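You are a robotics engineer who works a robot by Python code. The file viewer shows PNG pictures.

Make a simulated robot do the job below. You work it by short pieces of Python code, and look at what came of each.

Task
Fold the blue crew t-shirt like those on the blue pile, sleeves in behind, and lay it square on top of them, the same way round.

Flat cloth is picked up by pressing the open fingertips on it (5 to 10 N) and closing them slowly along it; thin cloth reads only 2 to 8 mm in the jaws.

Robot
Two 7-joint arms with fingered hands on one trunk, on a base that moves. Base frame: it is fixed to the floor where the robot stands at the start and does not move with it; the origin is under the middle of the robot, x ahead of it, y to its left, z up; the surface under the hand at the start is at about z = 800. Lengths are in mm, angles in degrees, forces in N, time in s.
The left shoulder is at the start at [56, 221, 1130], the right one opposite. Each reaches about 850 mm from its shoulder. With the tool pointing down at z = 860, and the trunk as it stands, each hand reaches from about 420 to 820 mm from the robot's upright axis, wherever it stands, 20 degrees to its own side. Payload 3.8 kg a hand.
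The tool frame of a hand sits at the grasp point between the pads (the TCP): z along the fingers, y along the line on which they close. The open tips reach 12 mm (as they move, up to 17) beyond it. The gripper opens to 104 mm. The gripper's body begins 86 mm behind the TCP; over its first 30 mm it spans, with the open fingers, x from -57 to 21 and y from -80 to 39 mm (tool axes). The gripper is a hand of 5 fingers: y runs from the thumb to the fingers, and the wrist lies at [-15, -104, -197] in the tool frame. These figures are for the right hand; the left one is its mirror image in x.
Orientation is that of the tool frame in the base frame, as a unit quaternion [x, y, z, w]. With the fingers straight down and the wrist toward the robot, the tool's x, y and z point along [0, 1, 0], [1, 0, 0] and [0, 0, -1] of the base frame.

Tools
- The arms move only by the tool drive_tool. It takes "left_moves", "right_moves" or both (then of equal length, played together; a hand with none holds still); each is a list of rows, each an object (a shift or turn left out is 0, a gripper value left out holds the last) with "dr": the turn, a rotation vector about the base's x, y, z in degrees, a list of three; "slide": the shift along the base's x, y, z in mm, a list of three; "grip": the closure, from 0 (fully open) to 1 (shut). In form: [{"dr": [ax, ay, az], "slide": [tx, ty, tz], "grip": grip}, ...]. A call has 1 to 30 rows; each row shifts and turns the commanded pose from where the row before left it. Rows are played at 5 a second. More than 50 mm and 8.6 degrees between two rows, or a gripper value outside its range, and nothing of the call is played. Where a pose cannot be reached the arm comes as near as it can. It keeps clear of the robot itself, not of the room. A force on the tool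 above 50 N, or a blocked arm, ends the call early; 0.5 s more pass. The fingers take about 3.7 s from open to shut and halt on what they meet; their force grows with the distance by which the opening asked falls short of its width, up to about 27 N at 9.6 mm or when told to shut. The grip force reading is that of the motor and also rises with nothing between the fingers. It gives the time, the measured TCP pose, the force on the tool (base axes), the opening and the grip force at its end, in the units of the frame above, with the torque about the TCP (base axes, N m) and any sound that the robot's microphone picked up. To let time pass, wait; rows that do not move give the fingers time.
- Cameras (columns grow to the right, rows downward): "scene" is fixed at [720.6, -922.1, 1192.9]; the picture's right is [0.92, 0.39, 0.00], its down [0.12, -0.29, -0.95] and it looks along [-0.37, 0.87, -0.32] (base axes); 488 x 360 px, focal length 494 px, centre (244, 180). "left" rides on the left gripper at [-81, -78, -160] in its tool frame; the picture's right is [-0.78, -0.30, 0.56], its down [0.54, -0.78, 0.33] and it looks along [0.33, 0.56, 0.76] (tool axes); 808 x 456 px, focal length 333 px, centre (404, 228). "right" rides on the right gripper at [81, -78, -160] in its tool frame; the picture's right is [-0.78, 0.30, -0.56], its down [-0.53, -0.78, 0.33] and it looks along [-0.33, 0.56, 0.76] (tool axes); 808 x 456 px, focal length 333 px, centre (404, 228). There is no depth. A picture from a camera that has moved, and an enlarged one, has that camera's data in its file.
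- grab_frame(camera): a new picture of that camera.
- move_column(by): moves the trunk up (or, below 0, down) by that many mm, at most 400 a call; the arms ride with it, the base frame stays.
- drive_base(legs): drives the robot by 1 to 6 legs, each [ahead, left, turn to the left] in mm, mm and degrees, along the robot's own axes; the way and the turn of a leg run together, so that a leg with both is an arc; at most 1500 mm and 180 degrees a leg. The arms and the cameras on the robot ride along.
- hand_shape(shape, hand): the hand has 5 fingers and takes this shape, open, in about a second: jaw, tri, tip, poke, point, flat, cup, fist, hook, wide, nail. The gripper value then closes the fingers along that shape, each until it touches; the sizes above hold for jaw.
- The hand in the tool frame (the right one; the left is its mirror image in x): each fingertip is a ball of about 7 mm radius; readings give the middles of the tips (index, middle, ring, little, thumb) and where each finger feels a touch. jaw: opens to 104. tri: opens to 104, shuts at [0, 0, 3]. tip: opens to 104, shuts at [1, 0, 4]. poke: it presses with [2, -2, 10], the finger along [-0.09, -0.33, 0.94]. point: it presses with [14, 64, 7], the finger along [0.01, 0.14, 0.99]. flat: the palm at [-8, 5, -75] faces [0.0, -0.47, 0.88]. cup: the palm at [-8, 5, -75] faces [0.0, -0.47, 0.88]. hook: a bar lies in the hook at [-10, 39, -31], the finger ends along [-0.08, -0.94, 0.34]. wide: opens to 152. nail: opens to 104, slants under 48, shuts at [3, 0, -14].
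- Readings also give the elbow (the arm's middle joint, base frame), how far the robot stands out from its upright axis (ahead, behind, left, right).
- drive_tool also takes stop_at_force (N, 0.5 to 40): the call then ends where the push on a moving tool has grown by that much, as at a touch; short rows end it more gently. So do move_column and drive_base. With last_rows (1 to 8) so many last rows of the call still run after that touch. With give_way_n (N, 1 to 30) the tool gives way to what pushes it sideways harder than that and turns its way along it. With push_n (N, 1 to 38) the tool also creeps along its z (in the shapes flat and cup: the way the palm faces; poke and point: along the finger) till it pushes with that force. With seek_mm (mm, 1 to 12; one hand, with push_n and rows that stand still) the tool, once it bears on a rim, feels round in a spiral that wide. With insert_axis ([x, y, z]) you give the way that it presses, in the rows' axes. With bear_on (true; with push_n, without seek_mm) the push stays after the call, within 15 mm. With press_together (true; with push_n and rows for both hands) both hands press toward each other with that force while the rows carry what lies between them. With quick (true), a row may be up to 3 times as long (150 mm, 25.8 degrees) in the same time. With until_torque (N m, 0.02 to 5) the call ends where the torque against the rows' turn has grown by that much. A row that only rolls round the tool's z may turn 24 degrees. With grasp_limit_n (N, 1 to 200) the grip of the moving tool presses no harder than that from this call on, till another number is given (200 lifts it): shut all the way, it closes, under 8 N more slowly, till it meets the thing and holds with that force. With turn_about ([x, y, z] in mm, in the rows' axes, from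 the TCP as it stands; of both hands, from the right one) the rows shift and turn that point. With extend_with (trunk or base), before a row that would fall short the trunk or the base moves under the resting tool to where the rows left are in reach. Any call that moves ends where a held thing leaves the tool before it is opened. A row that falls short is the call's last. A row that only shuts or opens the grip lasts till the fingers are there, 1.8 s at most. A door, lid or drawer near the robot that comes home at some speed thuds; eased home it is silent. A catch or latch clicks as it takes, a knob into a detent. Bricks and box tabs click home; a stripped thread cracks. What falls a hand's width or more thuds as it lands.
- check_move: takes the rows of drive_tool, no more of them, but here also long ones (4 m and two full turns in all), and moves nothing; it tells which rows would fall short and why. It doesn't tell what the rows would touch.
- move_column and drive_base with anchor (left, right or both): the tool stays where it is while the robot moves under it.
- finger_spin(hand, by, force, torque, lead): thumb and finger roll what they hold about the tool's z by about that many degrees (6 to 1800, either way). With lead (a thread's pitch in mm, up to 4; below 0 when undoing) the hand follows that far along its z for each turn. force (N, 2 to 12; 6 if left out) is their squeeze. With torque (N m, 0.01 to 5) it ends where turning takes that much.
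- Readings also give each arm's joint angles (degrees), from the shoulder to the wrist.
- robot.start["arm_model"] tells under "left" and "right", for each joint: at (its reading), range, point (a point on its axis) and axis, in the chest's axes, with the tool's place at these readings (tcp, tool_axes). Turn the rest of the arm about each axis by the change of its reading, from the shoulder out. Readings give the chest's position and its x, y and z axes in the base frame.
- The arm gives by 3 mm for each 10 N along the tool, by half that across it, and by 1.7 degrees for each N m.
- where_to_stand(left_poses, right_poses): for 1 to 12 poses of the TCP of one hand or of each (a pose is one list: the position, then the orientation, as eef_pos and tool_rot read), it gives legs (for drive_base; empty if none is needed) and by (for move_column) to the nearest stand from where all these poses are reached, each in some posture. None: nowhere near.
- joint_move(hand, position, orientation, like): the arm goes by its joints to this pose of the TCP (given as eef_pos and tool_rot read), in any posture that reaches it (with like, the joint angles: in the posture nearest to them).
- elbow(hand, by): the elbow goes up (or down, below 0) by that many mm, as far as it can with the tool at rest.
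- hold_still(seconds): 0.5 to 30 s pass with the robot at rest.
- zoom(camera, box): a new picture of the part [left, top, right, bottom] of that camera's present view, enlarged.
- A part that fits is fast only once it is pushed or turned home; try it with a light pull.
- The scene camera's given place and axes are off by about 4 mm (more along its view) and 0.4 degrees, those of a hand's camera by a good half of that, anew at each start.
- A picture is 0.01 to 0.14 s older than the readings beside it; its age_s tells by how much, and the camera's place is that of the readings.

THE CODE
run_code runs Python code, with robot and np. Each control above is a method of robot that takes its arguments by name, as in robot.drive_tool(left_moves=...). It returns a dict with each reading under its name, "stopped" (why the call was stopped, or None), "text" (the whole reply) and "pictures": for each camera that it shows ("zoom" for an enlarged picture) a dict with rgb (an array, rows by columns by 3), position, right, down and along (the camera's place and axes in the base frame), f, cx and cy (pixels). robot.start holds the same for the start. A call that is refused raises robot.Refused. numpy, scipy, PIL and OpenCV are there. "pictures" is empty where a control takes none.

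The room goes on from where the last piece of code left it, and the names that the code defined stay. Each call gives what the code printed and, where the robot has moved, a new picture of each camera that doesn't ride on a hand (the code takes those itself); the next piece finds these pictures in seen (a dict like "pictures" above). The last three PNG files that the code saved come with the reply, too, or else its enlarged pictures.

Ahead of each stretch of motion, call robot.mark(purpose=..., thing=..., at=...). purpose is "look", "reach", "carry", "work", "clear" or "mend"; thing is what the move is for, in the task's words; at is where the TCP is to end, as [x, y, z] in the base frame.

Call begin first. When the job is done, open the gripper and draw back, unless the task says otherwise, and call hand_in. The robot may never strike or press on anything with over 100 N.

Request:
begin()

```text
The code runs in /workdir/runs/start0.
time: 0.0
left_eef_pos: [547.8, 8.2, 1017.6]
left_tool_rot: [0.704, 0.71, -0.002, -0.003]
left_ft_force: [0.0, 0.0, 0.0]
left_ft_torque: [0.0, 0.0, 0.0]
left_gripper_width: 103.7
left_grip_force: 0.0
left_shape: jaw
left_fingertips: [[-5.5, 57.8, 2.5], [11.6, 59.0, 3.7], [27.3, 60.0, 0.7], [42.5, 56.5, -19.3], [-0.2, -58.8, 1.5]]
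left_joint angles: [91.2, 23.2, -67.2, 100.0, 50.2, -98.0, 65.9]
left_elbow: [333.9, 311.1, 1103.0]
right_eef_pos: [364.7, -471.8, 1065.6]
right_tool_rot: [0.707, 0.707, 0.002, 0.004]
right_ft_force: [0.0, 0.0, 0.0]
right_ft_torque: [0.0, 0.0, 0.0]
right_gripper_width: 103.7
right_grip_force: 0.0
right_shape: jaw
right_fingertips: [[6.0, 58.3, 3.0], [-10.7, 59.0, 3.6], [-28.4, 59.2, -0.1], [-43.6, 57.6, -18.4], [0.7, -59.0, 1.7]]
right_joint angles: [-17.8, 64.5, 68.3, 120.9, 81.4, -96.9, 6.8]
right_elbow: [19.9, -495.9, 1035.0]
trunk travel left (down, up): [-210.0, 247.0]
robot x, y, heading: [3.4, 0.7, 0.0]
stands out: [620.0, 320.0, 380.0, 560.0]
chest position: [16.8, -0.0, 1136.3]
chest axes: [[0.9871, 0.0001, -0.1598], [-0.0001, 1.0, 0.0001], [0.1598, -0.0001, 0.9871]]
at 0 s; pictures: scene
```

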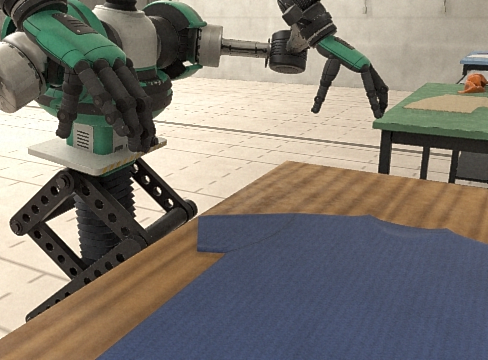

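```python
from PIL import Image
import json
print(robot.start.keys())
print(robot.start['arm_model'])
P={}
for c in ['scene','left','right']:
    r=robot.grab_frame(camera=c)
    p=r['pictures'][c]
    P[c]=p
    print(c,{k:v for k,v in p.items() if k!='rgb'})
    Image.fromarray(p['rgb']).save(f'{c}.png')
```

```text
dict_keys(['stopped', 'text', 'time', 'left_eef_pos', 'left_tool_rot', 'left_ft_force', 'left_ft_torque', 'left_gripper_width', 'left_grip_force', 'left_shape', 'left_fingertips', 'left_joint angles', 'left_elbow', 'right_eef_pos', 'right_tool_rot', 'right_ft_force', 'right_ft_torque', 'right_gripper_width', 'right_grip_force', 'right_shape', 'right_fingertips', 'right_joint angles', 'right_elbow', 'trunk travel left (down, up)', 'robot x, y, heading', 'stands out', 'chest position', 'chest axes', 'pictures', 'arm_model'])
{'left': {'at': [91.24, 23.2, -67.19, 100.0, 50.23, -97.98, 65.9], 'range': [[-66.0, 170.0], [-23.0, 147.0], [-147.0, 147.0], [2.0, 144.0], [-164.0, 164.0], [-115.0, 115.0], [-172.0, 172.0]], 'point': [[39.7, 152.2, 0.2], [39.7, 221.2, 0.2], [120.2, 255.7, 2.0], [318.5, 311.2, 17.8], [367.0, 223.6, 60.9], [409.3, 22.2, 147.0], [448.8, 22.6, 108.7]], 'axis': [[0.0, -1.0, 0.0001], [-0.0219, 0.0001, 0.9998], [-0.919, -0.3939, -0.0201], [0.1729, -0.3564, -0.9182], [-0.1896, 0.9028, -0.3861], [-0.6323, -0.4131, -0.6554], [-0.7175, -0.0066, 0.6965]], 'slides': [False, False, False, False, False, False, False], 'tcp': [543.0, 8.5, -31.8], 'tool_axes': [[-0.0083, 1.0, 0.0009], [0.9881, 0.0081, 0.1539], [0.1539, 0.0021, -0.9881]]}, 'right': {'at': [-17.78, 64.5, 68.33, 120.9, 81.4, -96.88, 6.82], 'range': [[-66.0, 170.0], [-23.0, 147.0], [-147.0, 147.0], [2.0, 144.0], [-164.0, 164.0], [-115.0, 115.0], [-172.0, 172.0]], 'point': [[39.7, -152.0, 0.2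], [39.7, -221.0, 0.2], [28.2, -300.1, -35.7], [19.3, -496.4, -99.2], [87.0, -512.8, -15.2], [218.3, -485.9, 163.0], [258.3, -486.1, 125.3]], 'axis': [[0.0, -1.0, 0.0001], [-0.9523, 0.0, 0.3051], [-0.1314, -0.9026, -0.4099], [-0.7833, -0.1589, 0.6009], [0.5888, 0.1203, 0.7993], [0.08, -0.9927, 0.0905], [0.728, -0.0039, -0.6856]], 'slides': [False, False, False, False, False, False, False], 'tcp': [354.6, -471.8, -13.8], 'tool_axes': [[0.0014, 1.0, -0.0041], [0.9857, -0.0007, 0.1688], [0.1688, -0.0043, -0.9856]]}}
scene {'position': array([ 720.6, -922.1, 1192.9]), 'right': array([0.9227, 0.3855, 0.    ]), 'down': array([ 0.1228, -0.2939, -0.9479]), 'along': array([-0.3655,  0.8746, -0.3186]), 'f': 494.5, 'cx': 244.0, 'cy': 180.0, 'age_s': 0.111}
left {'position': array([ 471.2,  -73.6, 1178. ]), 'right': array([-0.2928, -0.7764, -0.558 ]), 'down': array([-0.7836,  0.5293, -0.3254]), 'along': array([ 0.548 ,  0.342 , -0.7633]), 'f': 333.3, 'cx': 404.0, 'cy': 228.0, 'age_s': 0.101}
right {'position': array([ 285.3, -390.3, 1223.4]), 'right': array([ 0.2911, -0.7748,  0.5612]), 'down': array([-0.7739, -0.5355, -0.3379]), 'along': array([ 0.5624, -0.3361, -0.7555]), 'f': 333.3, 'cx': 404.0, 'cy': 228.0, 'age_s': 0.124}
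at 0 s; pictures: scene.png, left.png, right.png
```

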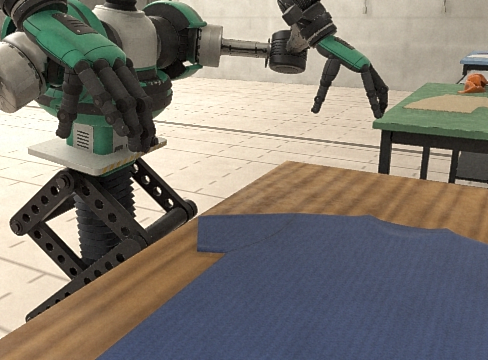

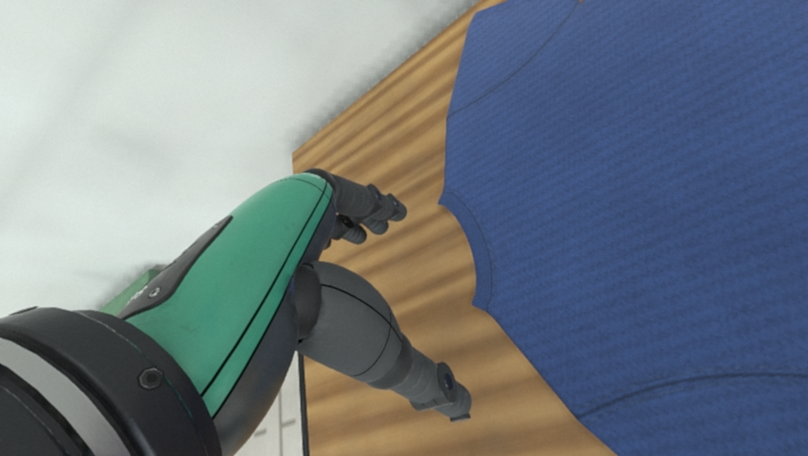

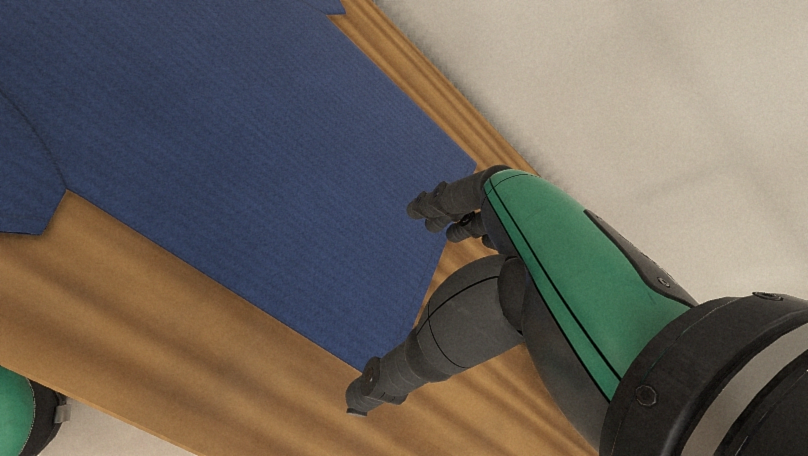

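```python
import cv2
def ray(p,u,v):
    d=p['along']+p['right']*(u-p['cx'])/p['f']+p['down']*(v-p['cy'])/p['f']
    return d/np.linalg.norm(d)
def onz(p,u,v,z=800):
    d=ray(p,u,v); return p['position']+d*(z-p['position'][2])/d[2]
def proj(p,X):
    d=np.asarray(X,float)-p['position']; w=d@p['along']
    return np.stack([p['cx']+p['f']*(d@p['right'])/w,p['cy']+p['f']*(d@p['down'])/w],-1),w
def ortho(p,xr=(200,1300),yr=(-1000,600),z=800,s=0.6,grid=True):
    # picture up = +x, picture left = +y
    H=int((xr[1]-xr[0])*s);W=int((yr[1]-yr[0])*s)
    X=xr[1]-np.arange(H)/s;Y=yr[1]-np.arange(W)/s
    XX,YY=np.meshgrid(X,Y,indexing='ij')
    uv,w=proj(p,np.stack([XX,YY,np.full_like(XX,z)],-1))
    uv[w<=0]=-10
    im=cv2.remap(np.ascontiguousarray(p['rgb']),uv[...,0].astype('f4'),uv[...,1].astype('f4'),cv2.INTER_LINEAR)
    if grid:
        g=im.copy()
        for x in range(int(np.ceil(xr[0]/100))*100,xr[1],100):
            r=int((xr[1]-x)*s);cv2.line(g,(0,r),(W,r),(255,255,0),1)
        for y in range(int(np.ceil(yr[0]/100))*100,yr[1],100):
            c=int((yr[1]-y)*s);cv2.line(g,(c,0),(c,H),(255,255,0),1)
        im=cv2.addWeighted(im,0.75,g,0.25,0)
        for x in range(int(np.ceil(xr[0]/100))*100,xr[1],100):
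            r=int((xr[1]-x)*s);cv2.putText(im,str(x),(2,r-2),0,0.4,(255,0,0),1)
        for y in range(int(np.ceil(yr[0]/100))*100,yr[1],100):
            c=int((yr[1]-y)*s);cv2.putText(im,str(y),(c+2,12),0,0.4,(255,0,0),1)
    return im
def save(im,n): Image.fromarray(im).save(n+'.png')
for c in P: save(ortho(P[c]),'o_'+c)
P0=dict(P)
```

```text
at 0 s; pictures: o_scene.png, o_left.png, o_right.png
```

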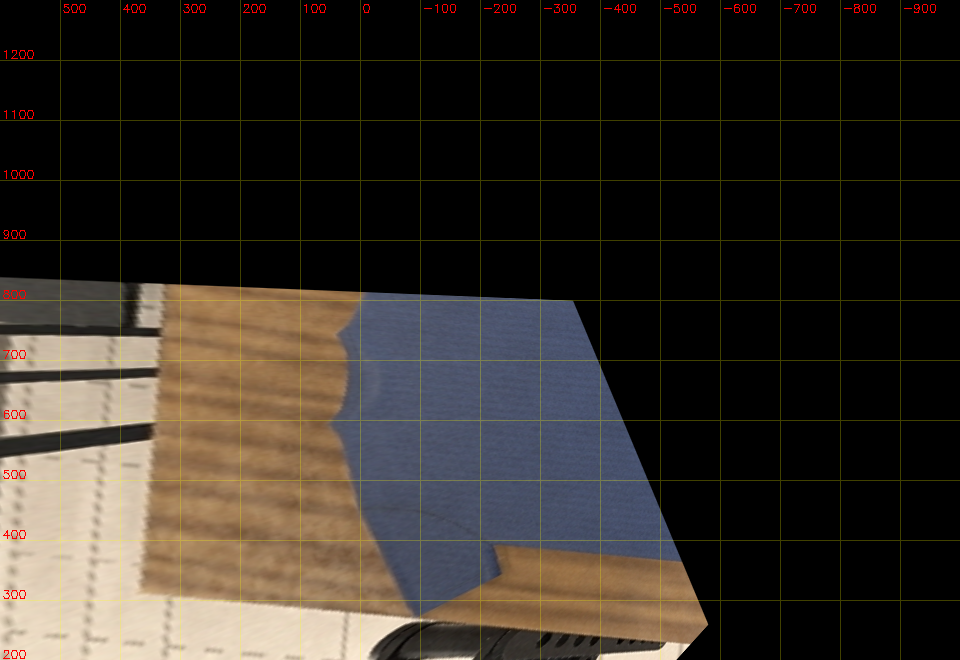

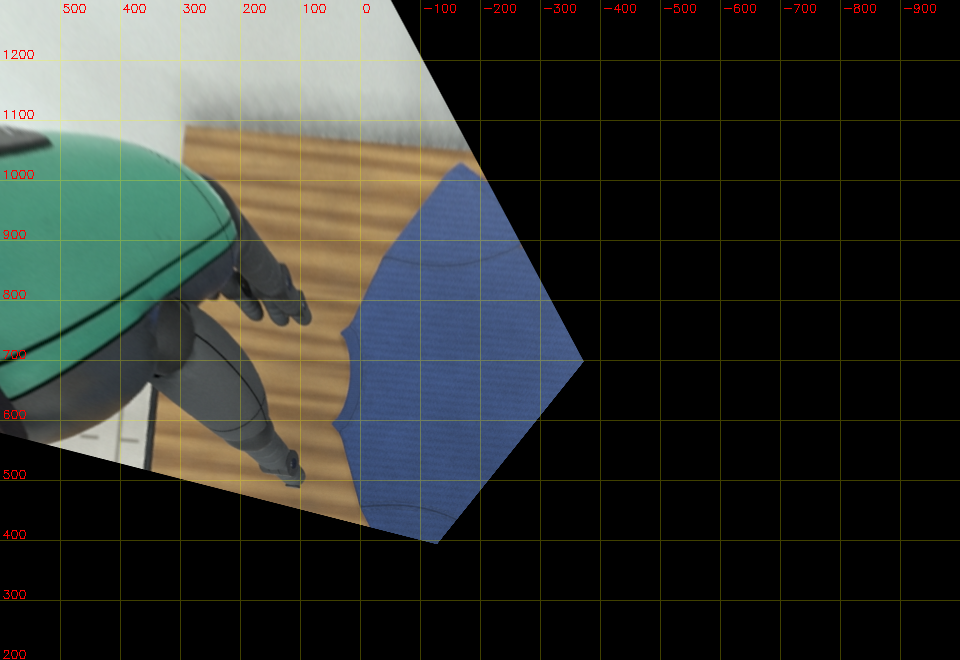

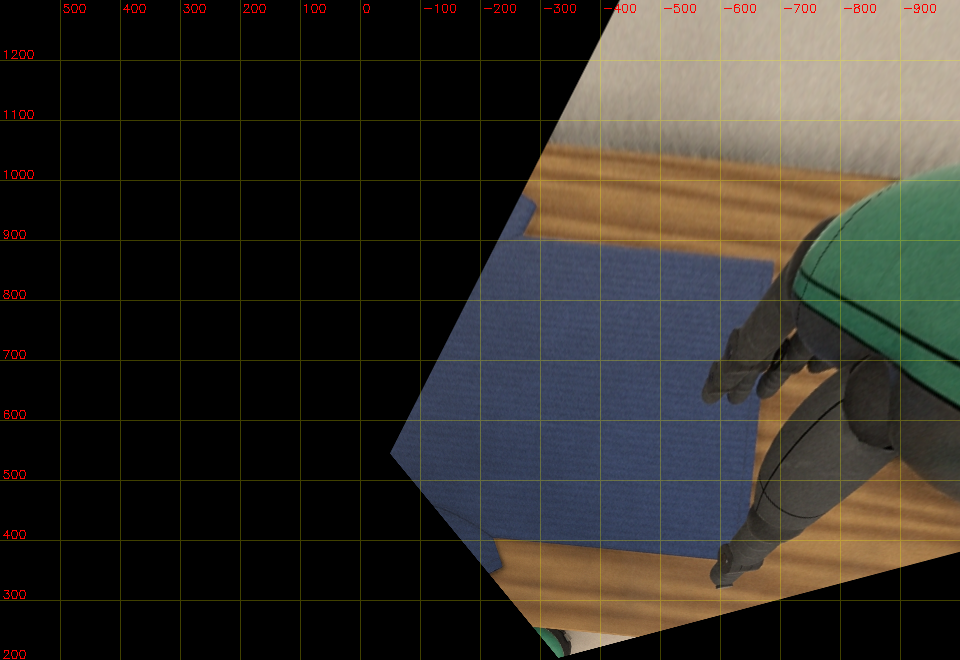

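```python
r=robot.zoom(camera='scene',box=[360,30,488,190]); save(r['pictures']['zoom']['rgb'],'z1')
r=robot.zoom(camera='scene',box=[280,180,488,300]); save(r['pictures']['zoom']['rgb'],'z2')
r=robot.zoom(camera='left',box=[380,140,620,340]); save(r['pictures']['zoom']['rgb'],'z3')
```

```text
at 0 s; pictures: z1.png, z2.png, z3.png
```

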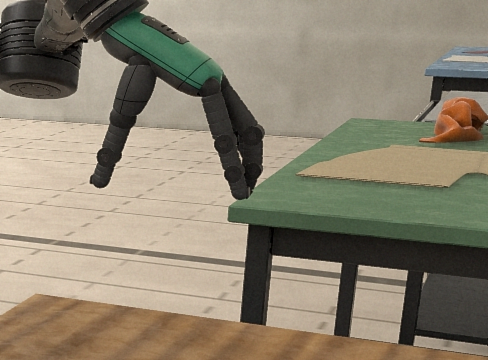

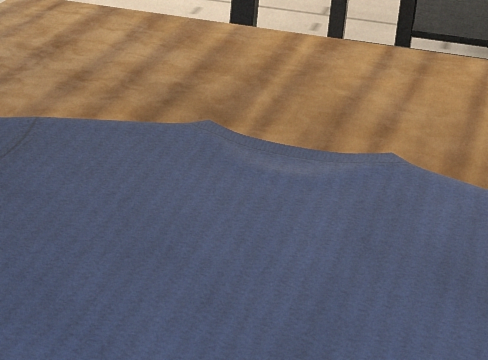

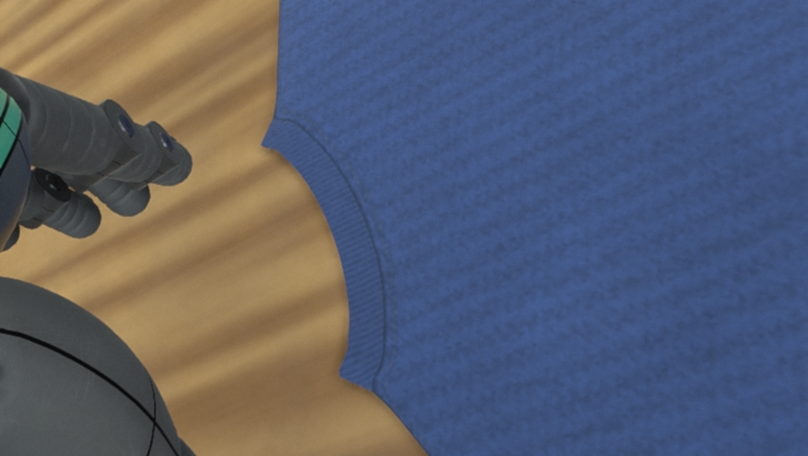

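```python
save(ortho(P['right'],xr=(-200,1300),yr=(-2400,0),s=0.4),'o_right')
r=robot.zoom(camera='right',box=[380,100,640,330]); save(r['pictures']['zoom']['rgb'],'z1')
r=robot.zoom(camera='left',box=[60,200,360,456]); save(r['pictures']['zoom']['rgb'],'z2')
```

```text
at 0 s; pictures: o_right.png, z1.png, z2.png
```

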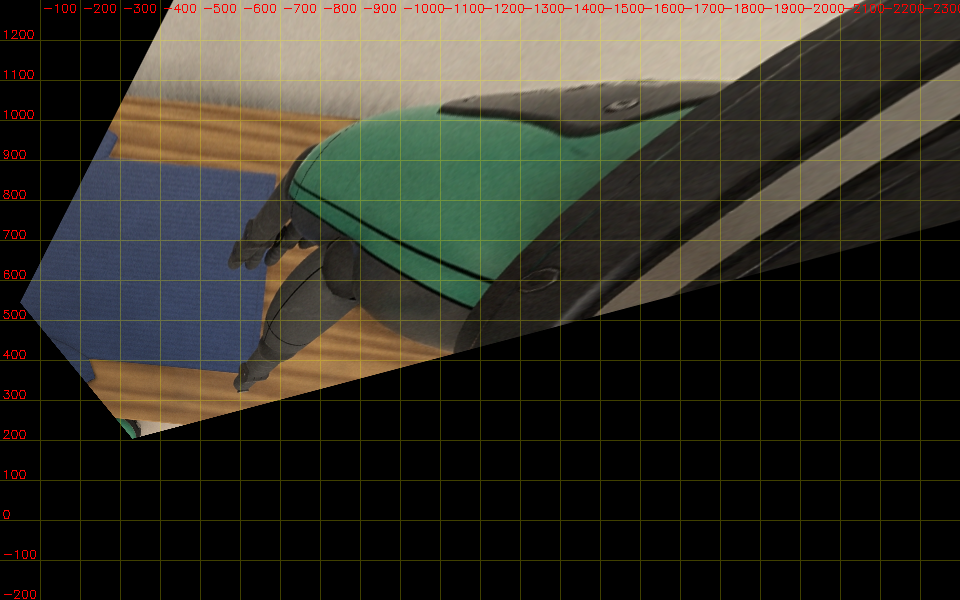

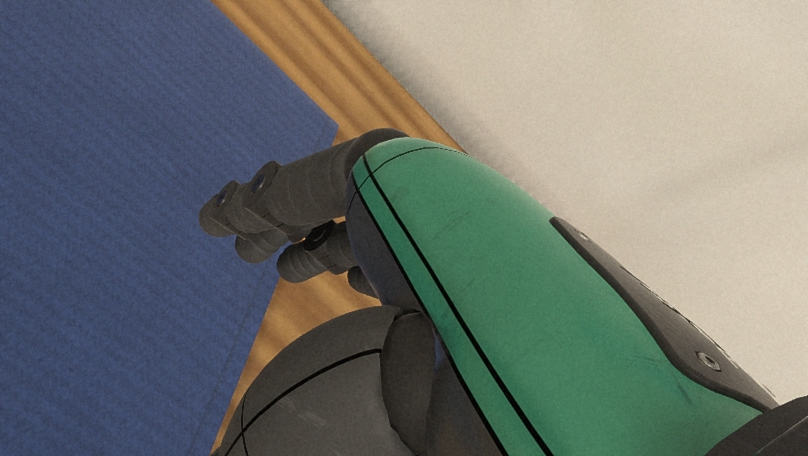

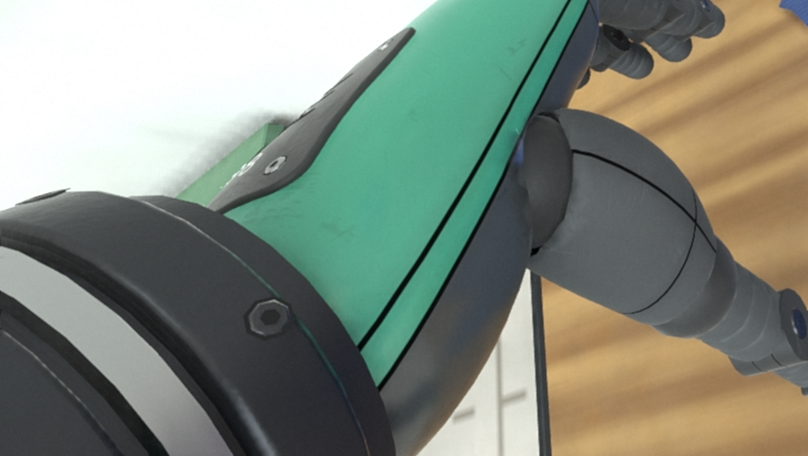

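```python
from scipy.spatial.transform import Rotation as Rot
S={'r':robot.start}
R0=Rot.from_matrix(np.array([[0,1,0],[1,0,0],[0,0,-1]],float).T)
def Rz(a): return Rot.from_rotvec([0,0,a],degrees=True)
def Ry(a): return Rot.from_rotvec([0,a,0],degrees=True)
def Rx(a): return Rot.from_rotvec([a,0,0],degrees=True)
CMD={h:[np.array(robot.start[h+'_eef_pos'],float),Rot.from_quat(robot.start[h+'_tool_rot'])] for h in ['left','right']}
def pose(h): return np.array(S['r'][h+'_eef_pos'],float),Rot.from_quat(S['r'][h+'_tool_rot'])
def rows_to(p0,r0,p1,r1,n=None,grip=None,step=40,astep=7.5):
    d=np.array(p1,float)-p0; rv=(r1*r0.inv()).as_rotvec(degrees=True)
    if n is None: n=int(max(1,np.ceil(np.linalg.norm(d)/step),np.ceil(np.linalg.norm(rv)/astep)))
    rows=[{'slide':(d/n).tolist(),'dr':(rv/n).tolist()} for i in range(n)]
    if grip is not None:
        for r in rows: r['grip']=grip
    return rows
def show(r,keys=('eef_pos','tool_rot','ft_force','gripper_width','grip_force','joint angles','elbow'),hands=('left','right')):
    print('t',r.get('time'),'stopped',r.get('stopped'))
    for h in hands:
        print(h,{k:r.get(h+'_'+k) for k in keys})
def do(**kw):
    r=robot.drive_tool(**kw); S['r']=r; return r
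def grab(c):
    return robot.grab_frame(camera=c)['pictures'][c]
p,r0=pose('right')
rows=rows_to(p,r0,[430,-620,1110],Rz(-55)*R0)
print(robot.check_move(right_moves=rows)['text'])
```

```text
every row is in reach
right fingertips at the last pose, as now bent (base frame): [[468.0, -664.0, 1108.0], [455.0, -675.0, 1107.0], [441.0, -684.0, 1111.0], [427.0, -691.0, 1130.0], [396.0, -572.0, 1109.0]]
at 0 s; pictures: scene
```

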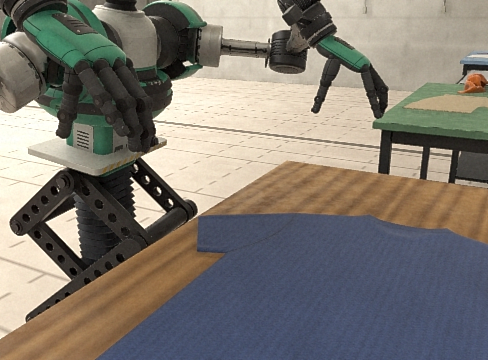

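```python
robot.mark(purpose='look',thing='the blue pile',at=[430,-620,1110])
r=do(right_moves=rows); show(r)
pr=grab('right'); save(pr['rgb'],'right'); save(ortho(pr,xr=(0,1200),yr=(-1900,-200),s=0.55),'o_right')
```

```text
t 2.1 stopped None
left {'eef_pos': [548.2, 8.1, 1017.2], 'tool_rot': [0.704, 0.71, -0.002, -0.003], 'ft_force': [0.0, 0.0, 0.0], 'gripper_width': 103.7, 'grip_force': 0.0, 'joint angles': [91.2, 23.2, -67.2, 99.9, 50.2, -97.9, 65.9], 'elbow': [333.9, 311.1, 1103.0]}
right {'eef_pos': [430.1, -620.2, 1110.8], 'tool_rot': [0.954, 0.3, 0.0, 0.0], 'ft_force': [-0.1, 0.2, 0.1], 'gripper_width': 103.7, 'grip_force': 0.0, 'joint angles': [-19.5, 88.5, 60.0, 91.4, 59.4, -97.0, 44.9], 'elbow': [77.0, -514.0, 1138.9]}
at 2 s; pictures: scene, right.png, o_right.png
```

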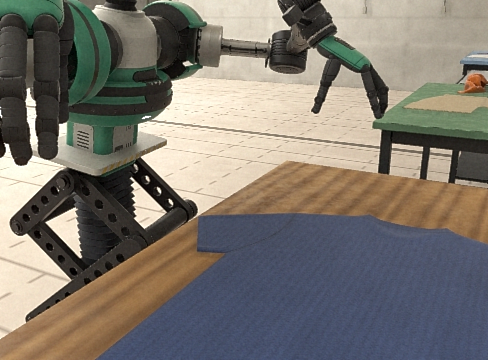

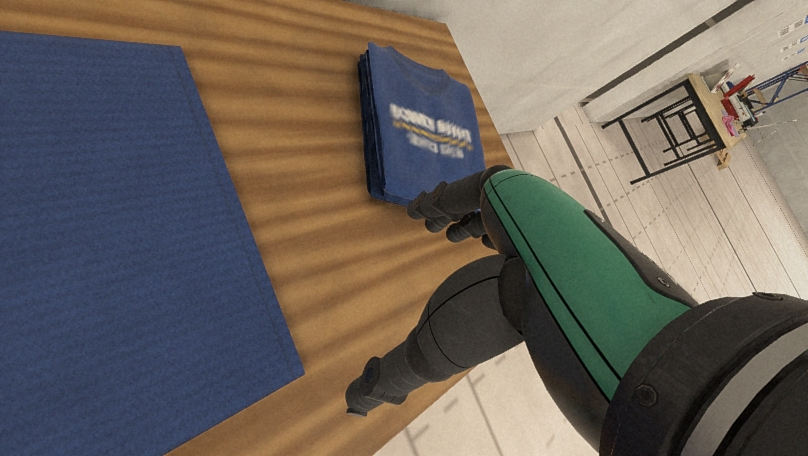

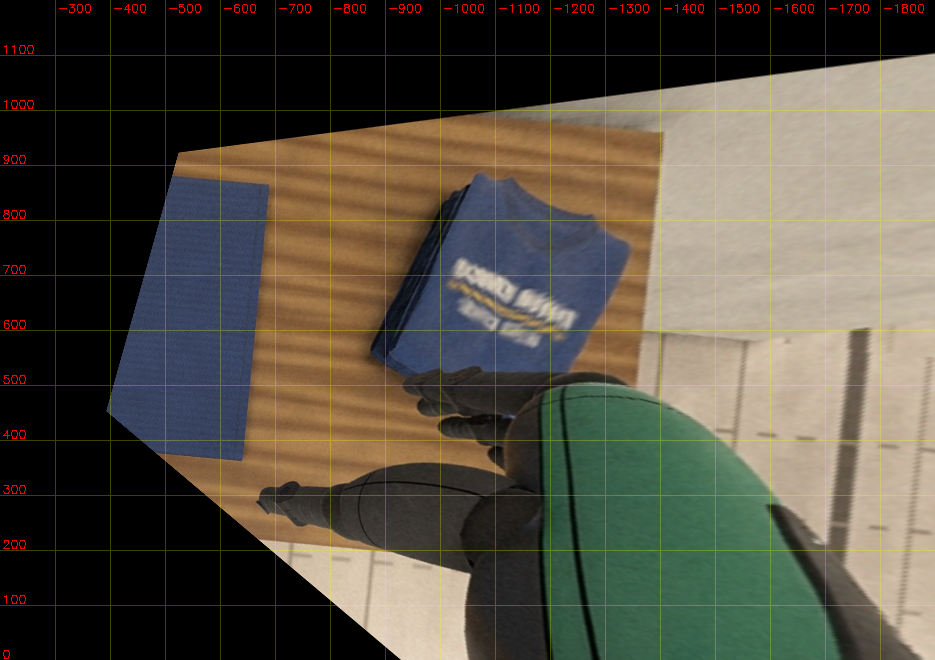

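```python
P1=pr
r=robot.zoom(camera='right',box=[320,25,520,225]); Z1=r['pictures']['zoom']; save(Z1['rgb'],'z1'); print({k:v for k,v in Z1.items() if k!='rgb'},Z1['rgb'].shape)
r=robot.zoom(camera='right',box=[330,130,450,215]); Z2=r['pictures']['zoom']; save(Z2['rgb'],'z2')
r=robot.zoom(camera='right',box=[330,30,490,120]); Z3=r['pictures']['zoom']; save(Z3['rgb'],'z3')
```

```text
{'position': array([ 451.6, -509.6, 1269.9]), 'right': array([-0.4657, -0.6884,  0.556 ]), 'down': array([-0.8838,  0.3306, -0.331 ]), 'along': array([ 0.0441, -0.6455, -0.7625]), 'f': 760.0, 'cx': 367.5, 'cy': 462.8, 'age_s': 0.128} (456, 808, 3)
at 2 s; pictures: z1.png, z2.png, z3.png
```

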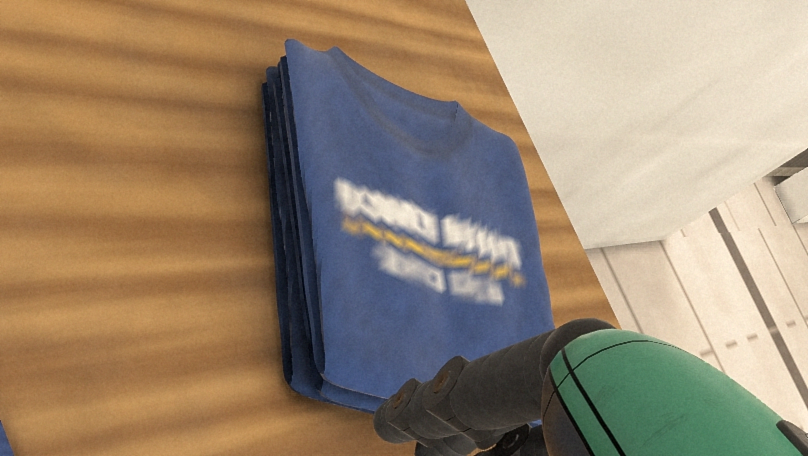

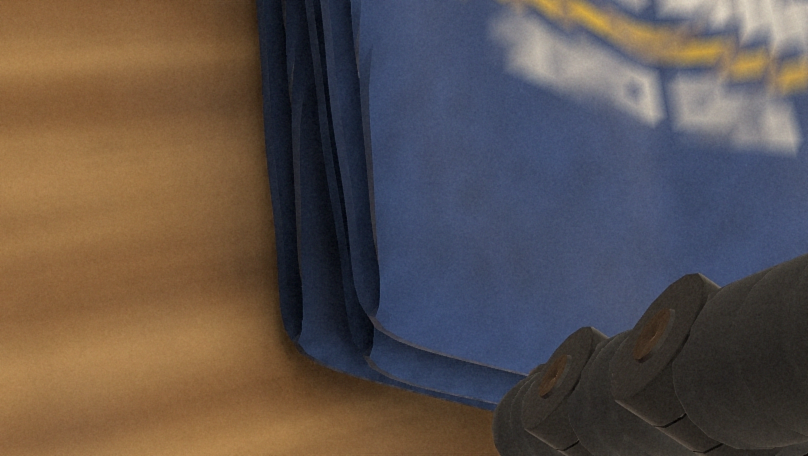

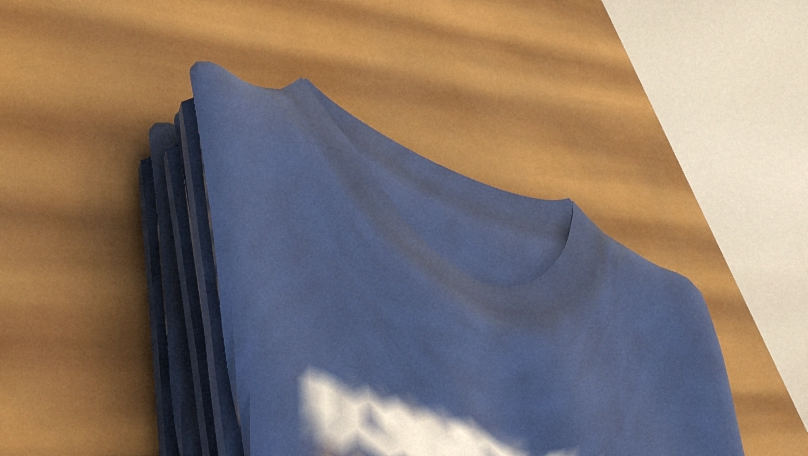

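```python
for z in (830,845,860):
    print(z,[onz(Z1,*uv,z)[:2].round().tolist() for uv in [(287,40),(337,47),(457,101),(515,142),(323,377),(553,325)]])
print('base',[onz(Z1,*uv,803)[:2].round().tolist() for uv in [(262,84),(287,388),(375,412)]])
save(ortho(Z1,xr=(400,950),yr=(-1350,-800),z=850,s=1.4),'o1')
print('hem',onz(P1,181,46,802),onz(P1,305,373,802))
print('right0', [onz(P0['right'],*uv,802).round().tolist() for uv in [(477,166),(328,15),(346,13),(66,190),(43,234),(362,372)]])
print('left0', [onz(P0['left'],*uv,802).round().tolist() for uv in [(474,12),(447,117),(438,203),(472,304),(578,419)]])
print('scene', [onz(P0['scene'],*uv,802).round().tolist() for uv in [(197,217),(197,251),(224,253),(298,213),(368,215),(447,229),(96,359),(287,161)]])
```

```text
830 [[855.0, -1032.0], [850.0, -1092.0], [786.0, -1230.0], [731.0, -1294.0], [551.0, -883.0], [522.0, -1188.0]]
845 [[842.0, -1014.0], [836.0, -1072.0], [775.0, -1206.0], [721.0, -1268.0], [548.0, -870.0], [520.0, -1164.0]]
860 [[828.0, -996.0], [823.0, -1052.0], [763.0, -1181.0], [712.0, -1241.0], [544.0, -857.0], [517.0, -1141.0]]
base [[832.0, -1004.0], [558.0, -868.0], [514.0, -938.0]]
hem [ 862.85221448 -688.87978579  802.        ] [ 363.37505267 -639.36238116  802.        ]
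right0 [[855.0, -691.0, 802.0], [911.0, -275.0, 802.0], [956.0, -295.0, 802.0], [402.0, -223.0, 802.0], [357.0, -238.0, 802.0], [368.0, -594.0, 802.0]]
left0 [[1030.0, -166.0, 802.0], [870.0, -40.0, 802.0], [744.0, 32.0, 802.0], [594.0, 47.0, 802.0], [455.0, -1.0, 802.0]]
scene [[275.0, -103.0, 802.0], [346.0, -238.0, 802.0], [393.0, -227.0, 802.0], [458.0, -4.0, 802.0], [593.0, 41.0, 802.0], [745.0, 29.0, 802.0], [368.0, -536.0, 802.0], [319.0, 352.0, 802.0]]
at 2 s; pictures: o1.png
```

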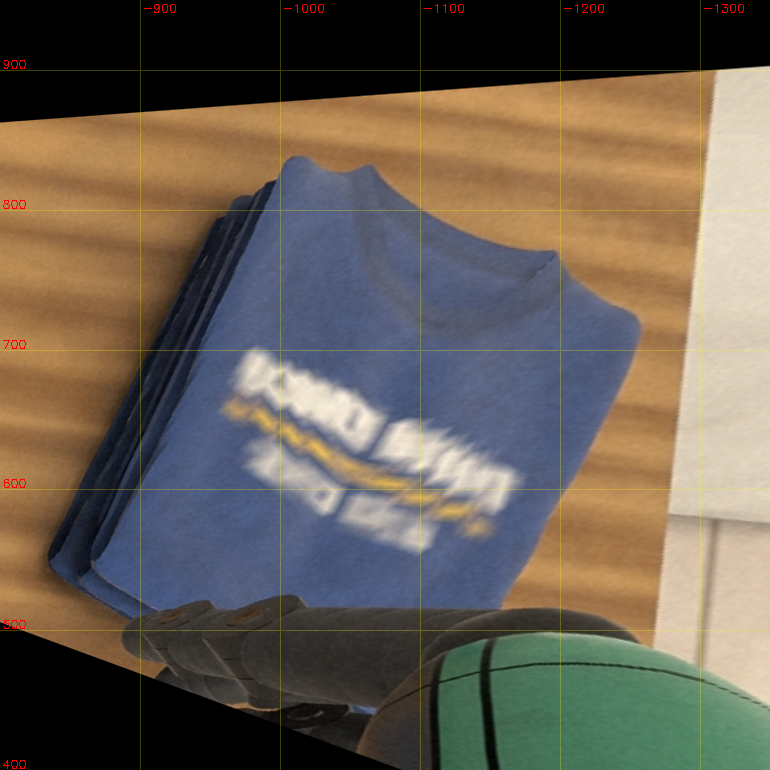

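```python
TH=-5.2
eu=np.array([np.cos(np.radians(TH)),np.sin(np.radians(TH)),0]); ev=np.array([-eu[1],eu[0],0])
def W(u,v,z): return eu*u+ev*v+np.array([0,0,z])
def UV(X): X=np.asarray(X,float); return np.array([X[:2]@eu[:2],X[:2]@ev[:2]]).round(1)
def RT(yaw=0,tilt=0,roll=0): # tilt>0: fingers point forward (along the hand's heading)
    return Rz(TH+yaw)*Ry(-tilt)*Rx(roll)*R0
def PS(u,v,z,yaw=0,tilt=0): return W(u,v,z).tolist()+RT(yaw,tilt).as_quat().tolist()
print('wall',UV(onz(P1,500,133,0)),UV(onz(P1,578,104,0)), 'table corner',UV(onz(P1,445,22)),UV(onz(P1,380,455)),UV(onz(P1,470,370)), UV(onz(P0['left'],293,152)),UV(onz(P0['scene'],287,161)))
print(robot.where_to_stand(left_poses=[PS(1005,-95,808),PS(350,-95,830)],right_poses=[PS(900,-575,808),PS(720,-575,830)])['text'])
print(robot.where_to_stand(left_poses=[PS(1005,-95,808),PS(600,-95,830)],right_poses=[PS(900,-575,808),PS(720,-575,830)])['text'])
print(robot.where_to_stand(left_poses=[PS(950,-95,808),PS(600,-95,830)],right_poses=[PS(900,-575,808),PS(720,-575,830)])['text'])
print(robot.where_to_stand(left_poses=[PS(330,-95,808),PS(740,-95,830)],right_poses=[PS(440,-575,808),PS(630,-575,830)])['text'])
r=robot.zoom(camera='scene',box=[0,100,260,340]); save(r['pictures']['zoom']['rgb'],'z1')
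```

```text
wall [ 1111.4 -2765. ] [ 1338.  -4509.8] table corner [ 1086.8 -1313.6] [ 272.6 -657.1] [ 279.9 -867.4] [1059.8  384.5] [283.1 385.3]
legs: None
by: None
legs: None
by: None
legs: None
by: None
legs: [[75.0, -600.0, 0.0], [0.0, 0.0, -15.0]]
by: -100.0
at 2 s; pictures: scene, z1.png
```

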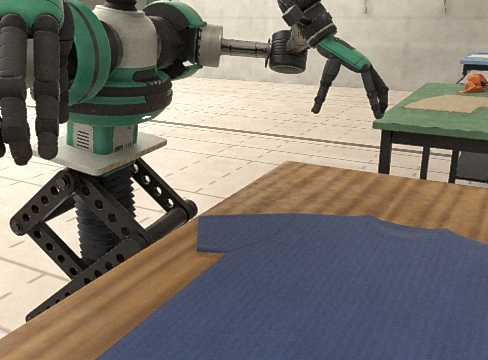

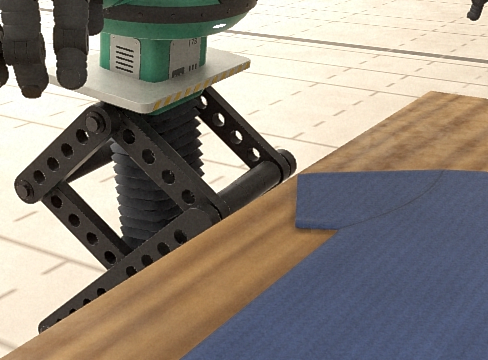

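```python
import time
def wts(**k):
    r=robot.where_to_stand(**k); return r['legs'],r['by']
for u in (800,850,880,910,940,970,1005):
    t=time.time()
    print(u,'L',wts(left_poses=[PS(u,-95,808)]),'R',wts(right_poses=[PS(u,-575,808)]), 'L20',wts(left_poses=[PS(u,-95,808,tilt=20)]),round(time.time()-t,1))
print(S['r']['text'])
```

```text
800 L ([[150.0, -150.0, 0.0]], -100.0) R ([[150.0, -150.0, 0.0]], -100.0) L20 ([[150.0, -75.0, 0.0]], -100.0) 0.9
850 L ([[150.0, -150.0, 0.0], [0.0, 0.0, -15.0]], -100.0) R ([[150.0, -225.0, 0.0]], -100.0) L20 ([[150.0, -150.0, 0.0]], -100.0) 0.9
880 L ([[150.0, -150.0, 0.0], [0.0, 0.0, -15.0]], -100.0) R ([[150.0, -300.0, 0.0]], -100.0) L20 ([[150.0, -225.0, 0.0]], -100.0) 0.8
910 L ([[150.0, -75.0, 0.0], [0.0, 0.0, -30.0]], -100.0) R ([[150.0, -300.0, 0.0], [0.0, 0.0, 15.0]], -100.0) L20 ([[150.0, -150.0, 0.0], [0.0, 0.0, -15.0]], -100.0) 0.8
940 L ([[150.0, -150.0, 0.0], [0.0, 0.0, -30.0]], -100.0) R ([[150.0, -375.0, 0.0], [0.0, 0.0, 15.0]], -100.0) L20 ([[150.0, -150.0, 0.0], [0.0, 0.0, -15.0]], -100.0) 0.9
970 L ([[150.0, -225.0, 0.0], [0.0, 0.0, -30.0]], -100.0) R ([[150.0, -375.0, 0.0], [0.0, 0.0, 15.0]], -100.0) L20 ([[150.0, -150.0, 0.0], [0.0, 0.0, -30.0]], -100.0) 0.8
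1005 L ([[150.0, -225.0, 0.0], [0.0, 0.0, -30.0]], -100.0) R ([[150.0, -375.0, 0.0], [0.0, 0.0, 15.0]], -100.0) L20 ([[150.0, -225.0, 0.0], [0.0, 0.0, -30.0]], -100.0) 0.8
time: 2.1
left_eef_pos: [548.2, 8.1, 1017.2]
left_tool_rot: [0.704, 0.71, -0.002, -0.003]
left_ft_force: [0.0, 0.0, 0.0]
left_ft_torque: [0.0, 0.0, 0.0]
left_gripper_width: 103.7
left_grip_force: 0.0
left_shape: jaw
left_fingertips: [[-5.5, 57.8, 2.5], [11.6, 59.0, 3.7], [27.3, 60.0, 0.7], [42.5, 56.5, -19.3], [-0.2, -58.8, 1.5]]
left_joint angles: [91.2, 23.2, -67.2, 99.9, 50.2, -97.9, 65.9]
left_elbow: [333.9, 311.1, 1103.0]
right_eef_pos: [430.1, -620.2, 1110.8]
right_tool_rot: [0.954, 0.3, 0.0, 0.0]
right_ft_force: [-0.1, 0.2, 0.1]
right_ft_torque: [-0.03, -0.01, -0.01]
right_gripper_width: 103.7
right_grip_force: 0.0
right_shape: jaw
right_fingertips: [[6.0, 58.3, 3.0], [-10.7, 59.0, 3.6], [-28.4, 59.2, -0.1], [-43.6, 57.6, -18.4], [0.7, -59.0, 1.7]]
right_joint angles: [-19.5, 88.5, 60.0, 91.4, 59.4, -97.0, 44.9]
right_elbow: [77.0, -514.0, 1138.9]
right joints allow a turn about the tool's z of: [100.0, -110.0]
trunk travel left (down, up): [-210.0, 247.0]
robot x, y, heading: [3.4, 0.7, 0.0]
stands out: [620.0, 320.0, 380.0, 700.0]
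chest position: [16.9, -0.0, 1136.3]
chest axes: [[0.9871, 0.0, -0.1599], [0.0, 1.0, 0.0001], [0.1599, -0.0001, 0.9871]]
at 2 s; pictures: scene
```

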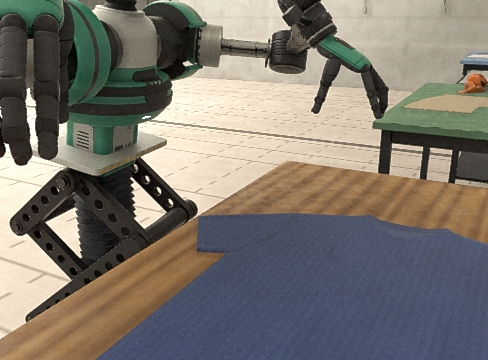

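```python
from scipy.optimize import least_squares
ZS=r['pictures']['zoom']
def sym(uvR,uvL,p=ZS):
    f=lambda q: np.r_[proj(p,[q[0],-q[1],q[2]])[0]-uvR,proj(p,[q[0],q[1],q[2]])[0]-uvL]
    s=least_squares(f,[100,100,800]); return s.x.round(),s.fun.round(1)
print('platform',sym((147,107),(250,60)))
print('knee',sym((203,222),(290,162)))
r2=robot.zoom(camera='scene',box=[0,0,260,200]); save(r2['pictures']['zoom']['rgb'],'z1')
for u in (1050,1100,1200,1400):
    print(u,wts(left_poses=[PS(u,-95,808)]))
for x in (900,1000,1100,1200):
    print('back',x,wts(left_poses=[[-x,0,808]+(Rz(180)*R0).as_quat().tolist()]))
for u in (950,920,890,860,830):
    print(u,wts(left_poses=[PS(u,-95,808)],right_poses=[PS(900,-575,808)]),wts(left_poses=[PS(u,-95,808)],right_poses=[PS(800,-575,808)]))
```

```text
platform (array([ 65., 138., 885.]), array([-0.4, -1. ,  0.5,  1.2]))
knee (array([138., 129., 717.]), array([ 0.6,  0.8, -0.7, -0.9]))
1050 ([[150.0, -300.0, 0.0], [0.0, 0.0, -30.0]], -100.0)
1100 (None, None)
1200 (None, None)
1400 (None, None)
back 900 ([[-375.0, -150.0, 0.0]], 0.0)
back 1000 ([[-525.0, -75.0, 0.0]], 0.0)
back 1100 ([[-600.0, -75.0, 0.0]], 0.0)
back 1200 ([[-675.0, -150.0, 0.0]], 0.0)
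950 ([[150.0, -375.0, 0.0]], -100.0) ([[150.0, -300.0, 0.0], [0.0, 0.0, -15.0]], -100.0)
920 ([[150.0, -375.0, 0.0]], -100.0) ([[150.0, -300.0, 0.0], [0.0, 0.0, -15.0]], -100.0)
890 ([[150.0, -375.0, 0.0]], -100.0) ([[150.0, -225.0, 0.0], [0.0, 0.0, -15.0]], -100.0)
860 ([[150.0, -375.0, 0.0]], -100.0) ([[150.0, -225.0, 0.0], [0.0, 0.0, -15.0]], -100.0)
830 ([[150.0, -375.0, 0.0]], -100.0) ([[150.0, -225.0, 0.0]], -100.0)
at 2 s; pictures: scene, z1.png
```

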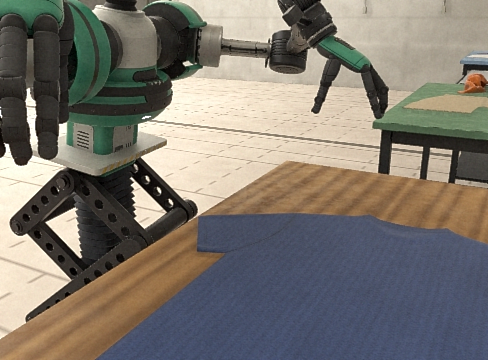

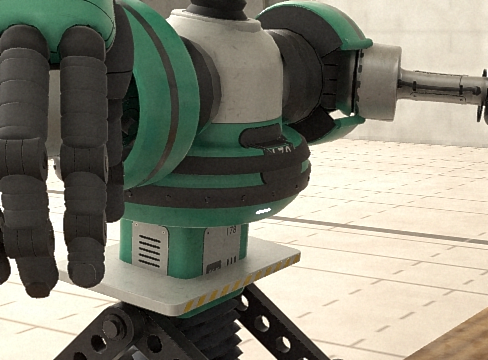

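```python
AM=robot.start['arm_model']
def rodr(a,t):
    K=np.array([[0,-a[2],a[1]],[a[2],0,-a[0]],[-a[1],a[0],0]]); return np.eye(3)+np.sin(t)*K+(1-np.cos(t))*K@K
ARM={h:dict(at=np.array(AM[h]['at']),rng=np.array(AM[h]['range']),pt=np.array(AM[h]['point']),ax=np.array(AM[h]['axis'])/np.linalg.norm(AM[h]['axis'],axis=1)[:,None],tcp=np.array(AM[h]['tcp']),R=np.array(AM[h]['tool_axes']).T) for h in AM}
def fk(h,q,full=False):
    A=ARM[h]; R=np.eye(3); t=np.zeros(3); pts=[];axs=[]
    for i in range(7):
        pts.append(R@A['pt'][i]+t); axs.append(R@A['ax'][i])
        Ri=rodr(A['ax'][i],np.radians(q[i]-A['at'][i])); ti=A['pt'][i]-Ri@A['pt'][i]
        t=R@ti+t; R=R@Ri
    if full: return R@A['tcp']+t,R@A['R'],np.array(pts),np.array(axs)
    return R@A['tcp']+t,R@A['R']
def chest(bu,bv,hd,dz):  # stand in table coords, heading relative to the table
    Rb=Rz(TH+hd); return W(bu,bv,1136.3+dz)+Rb.apply([13.4,0,0]),(Rb*Ry(9.2)).as_matrix()
def ik(h,pos,rot,ch,q0,it=80,margin=4):
    cp,cR=ch; pt=cR.T@(np.array(pos)-cp); Rt=cR.T@rot.as_matrix(); q=np.array(q0,float); A=ARM[h]
    lo=A['rng'][:,0]+margin; hi=A['rng'][:,1]-margin; lo[3]=12; mid=(lo+hi)/2
    for k in range(it):
        p,R,pts,axs=fk(h,q,True)
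        e=np.r_[pt-p,200*Rot.from_matrix(Rt@R.T).as_rotvec()]
        if np.linalg.norm(e)<0.3 and k>8: break
        J=np.vstack([np.cross(axs,p-pts).T,200*axs.T])
        w=np.ones(7)
        for _ in range(2):
            Jw=J*w; Jp=Jw.T@np.linalg.inv(Jw@Jw.T+100*np.eye(6))
            z=-0.08*((q-mid)/((hi-lo)/2))**5*(k<it-15)
            dq=np.degrees(Jp@e+(z*w-Jp@(Jw@z)))*w
            w=np.where(((q>=hi-1e-6)&(dq>0))|((q<=lo+1e-6)&(dq<0)),0,w)
        m=np.abs(dq).max()
        if m>15: dq*=15/m
        q=np.clip(q+dq,lo,hi)
    p,R,pts,axs=fk(h,q,True)
    e=np.r_[pt-p,200*Rot.from_matrix(Rt@R.T).as_rotvec()]
    return q,np.linalg.norm(e),cp+cR@pts[3]
QN={'right':np.array([-17.8,64.5,68.3,120.9,81.4,-96.9,6.8]),'left':np.array([-17.8,64.5,-68.3,120.9,-81.4,-96.9,-6.8])}
print(fk('left',QN['left']),fk('right',QN['right']))
def test(stand,L=(),R=(),qL=None,qR=None):
    ch=chest(*stand); print('stand',stand)
    for h,lst,q in (('left',L,qL),('right',R,qR)):
        q=np.array(S['r'][h+'_joint angles']) if q is None else q
        for a in lst:
            q,e,el=ik(h,W(*a[:3]),RT(*a[3:]),ch,q)
            print('  ',h,a,'err %.0f'%e,q.round().astype(int).tolist(),'elbow',UV(el).round(),round(el[2]))
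for st in [(-40,-330,0,0),(0,-330,0,0),(0,-330,0,-60),(0,-400,0,0)]:
    test(st,L=[(400,-95,950),(330,-95,808),(530,-95,960),(730,-95,825)],R=[(440,-575,900),(440,-575,808),(620,-575,825)])
```

```text
(array([ 246.81466824,  333.73161301, -350.00516304]), array([[ 0.24039742,  0.75642902,  0.60836042],
       [-0.62642111, -0.3579255 ,  0.69253607],
       [ 0.74153582, -0.54753712,  0.38771461]])) (array([ 354.57770427, -471.75300795,  -14.12734017]), array([[ 9.72604193e-04,  9.85896940e-01,  1.67649058e-01],
       [ 9.99999605e-01, -2.47674244e-04, -4.43899117e-03],
       [-4.31449718e-03,  1.67647195e-01, -9.85795810e-01]]))
stand (-40, -330, 0, 0)
   left (400, -95, 950) err 0 [72, 80, -59, 137, 59, -76, 58] elbow [ 89. 174.] 1109
   left (330, -95, 808) err 18 [62, 84, -81, 140, 32, -59, 72] elbow [ 61. 179.] 1099
   left (530, -95, 960) err 0 [84, 60, -67, 108, 59, -75, 47] elbow [180. 130.] 1096
   left (730, -95, 825) err 0 [86, 9, -65, 13, 62, -46, 4] elbow [300. -89.] 1077
   right (440, -575, 900) err 0 [-34, 113, 33, 128, 59, -51, 70] elbow [ 120. -813.] 1207
   right (440, -575, 808) err 0 [-48, 121, 28, 123, 39, -42, 89] elbow [ 163. -794.] 1198
   right (620, -575, 825) err 4 [-62, 143, 41, 81, 77, -29, 59] elbow [ 252. -711.] 1188
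stand (0, -330, 0, 0)
   left (400, -95, 950) err 17 [82, 84, -67, 140, 65, -76, 58] elbow [113. 178.] 1123
   left (330, -95, 808) err 46 [84, 87, -105, 140, 38, -55, 69] elbow [ 92. 182.] 1112
   left (530, -95, 960) err 0 [101, 68, -87, 117, 63, -70, 54] elbow [191. 150.] 1135
   left (730, -95, 825) err 0 [88, 30, -89, 52, 67, -47, 30] elbow [315.  13.] 1079
   right (440, -575, 900) err 0 [-30, 104, 30, 136, 55, -57, 69] elbow [ 126. -831.] 1180
   right (440, -575, 808) err 0 [-44, 115, 24, 131, 34, -47, 90] elbow [ 175. -812.] 1188
   right (620, -575, 825) err 0 [-55, 142, 34, 91, 69, -29, 70] elbow [ 279. -720.] 1211
stand (0, -330, 0, -60)
   left (400, -95, 950) err 9 [86, 83, -58, 140, 74, -84, 57] elbow [117. 178.] 1071
   left (330, -95, 808) err 62 [101, 88, -105, 140, 61, -64, 57] elbow [ 92. 182.] 1064
   left (530, -95, 960) err 0 [112, 66, -90, 115, 72, -75, 51] elbow [193. 147.] 1103
   left (730, -95, 825) err 0 [95, 32, -92, 56, 72, -52, 30] elbow [314.  23.] 1052
   right (440, -575, 900) err 0 [-26, 101, 39, 136, 67, -65, 62] elbow [ 115. -834.] 1119
   right (440, -575, 808) err 0 [-34, 107, 27, 135, 48, -53, 75] elbow [ 139. -826.] 1123
   right (620, -575, 825) err 0 [-50, 137, 38, 94, 77, -35, 60] elbow [ 259. -736.] 1168
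stand (0, -400, 0, 0)
   left (400, -95, 950) err 5 [70, 101, -58, 140, 70, -61, 47] elbow [ 33. 113.] 1159
   left (330, -95, 808) err 28 [69, 104, -93, 140, 40, -39, 58] elbow [ 14. 111.] 1151
   left (530, -95, 960) err 0 [84, 76, -68, 114, 66, -69, 41] elbow [151.  97.] 1114
   left (730, -95, 825) err 0 [81, 34, -72, 48, 64, -49, 16] elbow [301. -40.] 1058
   right (440, -575, 900) err 0 [-38, 123, 38, 137, 55, -57, 89] elbow [ 196. -856.] 1232
   right (440, -575, 808) err 0 [-52, 130, 34, 131, 35, -53, 104] elbow [ 240. -834.] 1206
   right (620, -575, 825) err 7 [-62, 143, 46, 93, 62, -38, 76] elbow [ 292. -780.] 1190
at 2 s; pictures: none, as the robot has not moved
```

```python
def base():
    x,y,h=S['r']['robot x, y, heading']; return np.array([x,y,0.]),h
def emu(stand,L=(),R=()):
    b,h=base(); Rb=Rz(h)*Rz(-(TH+stand[2])); kw={}
    for hand,lst in (('left',L),('right',R)):
        if not lst: continue
        p,r=pose(hand); rows=[]
        for a in lst:
            p1=b+Rb.apply(W(*a[:3])-W(stand[0],stand[1],0))-np.array([0,0,stand[3]]); r1=Rb*RT(*a[3:])
            rows+=rows_to(p,r,p1,r1,n=1); p,r=p1,r1
        kw[hand+'_moves']=rows
    print(stand,robot.check_move(**kw)['text'])
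for st in [(-50,-380,0,0),(-40,-400,0,0),(-30,-420,0,0)]:
    emu(st,L=[(345,-85,930),(345,-85,808),(400,-85,900),(530,-85,950),(660,-85,900),(715,-85,820)],R=[(450,-570,930),(450,-570,808),(480,-570,870),(530,-570,890),(580,-570,860),(620,-570,820)])
```

```text
(-50, -380, 0, 0) every row is in reach
left fingertips at the last pose, as now bent (base frame): [[826.0, 290.0, 818.0], [827.0, 307.0, 817.0], [828.0, 324.0, 821.0], [825.0, 339.0, 840.0], [709.0, 296.0, 819.0]]
right fingertips at the last pose, as now bent (base frame): [[731.0, -183.0, 817.0], [732.0, -200.0, 816.0], [732.0, -217.0, 820.0], [730.0, -232.0, 839.0], [614.0, -189.0, 818.0]]
(-40, -400, 0, 0) every row is in reach
left fingertips at the last pose, as now bent (base frame): [[816.0, 310.0, 818.0], [817.0, 327.0, 817.0], [818.0, 344.0, 821.0], [815.0, 359.0, 840.0], [699.0, 316.0, 819.0]]
right fingertips at the last pose, as now bent (base frame): [[721.0, -163.0, 817.0], [722.0, -180.0, 816.0], [722.0, -197.0, 820.0], [720.0, -212.0, 839.0], [604.0, -169.0, 818.0]]
(-30, -420, 0, 0) every row is in reach
left fingertips at the last pose, as now bent (base frame): [[806.0, 330.0, 818.0], [807.0, 347.0, 817.0], [808.0, 364.0, 821.0], [805.0, 379.0, 840.0], [689.0, 336.0, 819.0]]
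right fingertips at the last pose, as now bent (base frame): [[711.0, -143.0, 817.0], [712.0, -160.0, 816.0], [712.0, -177.0, 820.0], [710.0, -192.0, 839.0], [594.0, -149.0, 818.0]]
at 2 s; pictures: scene
```

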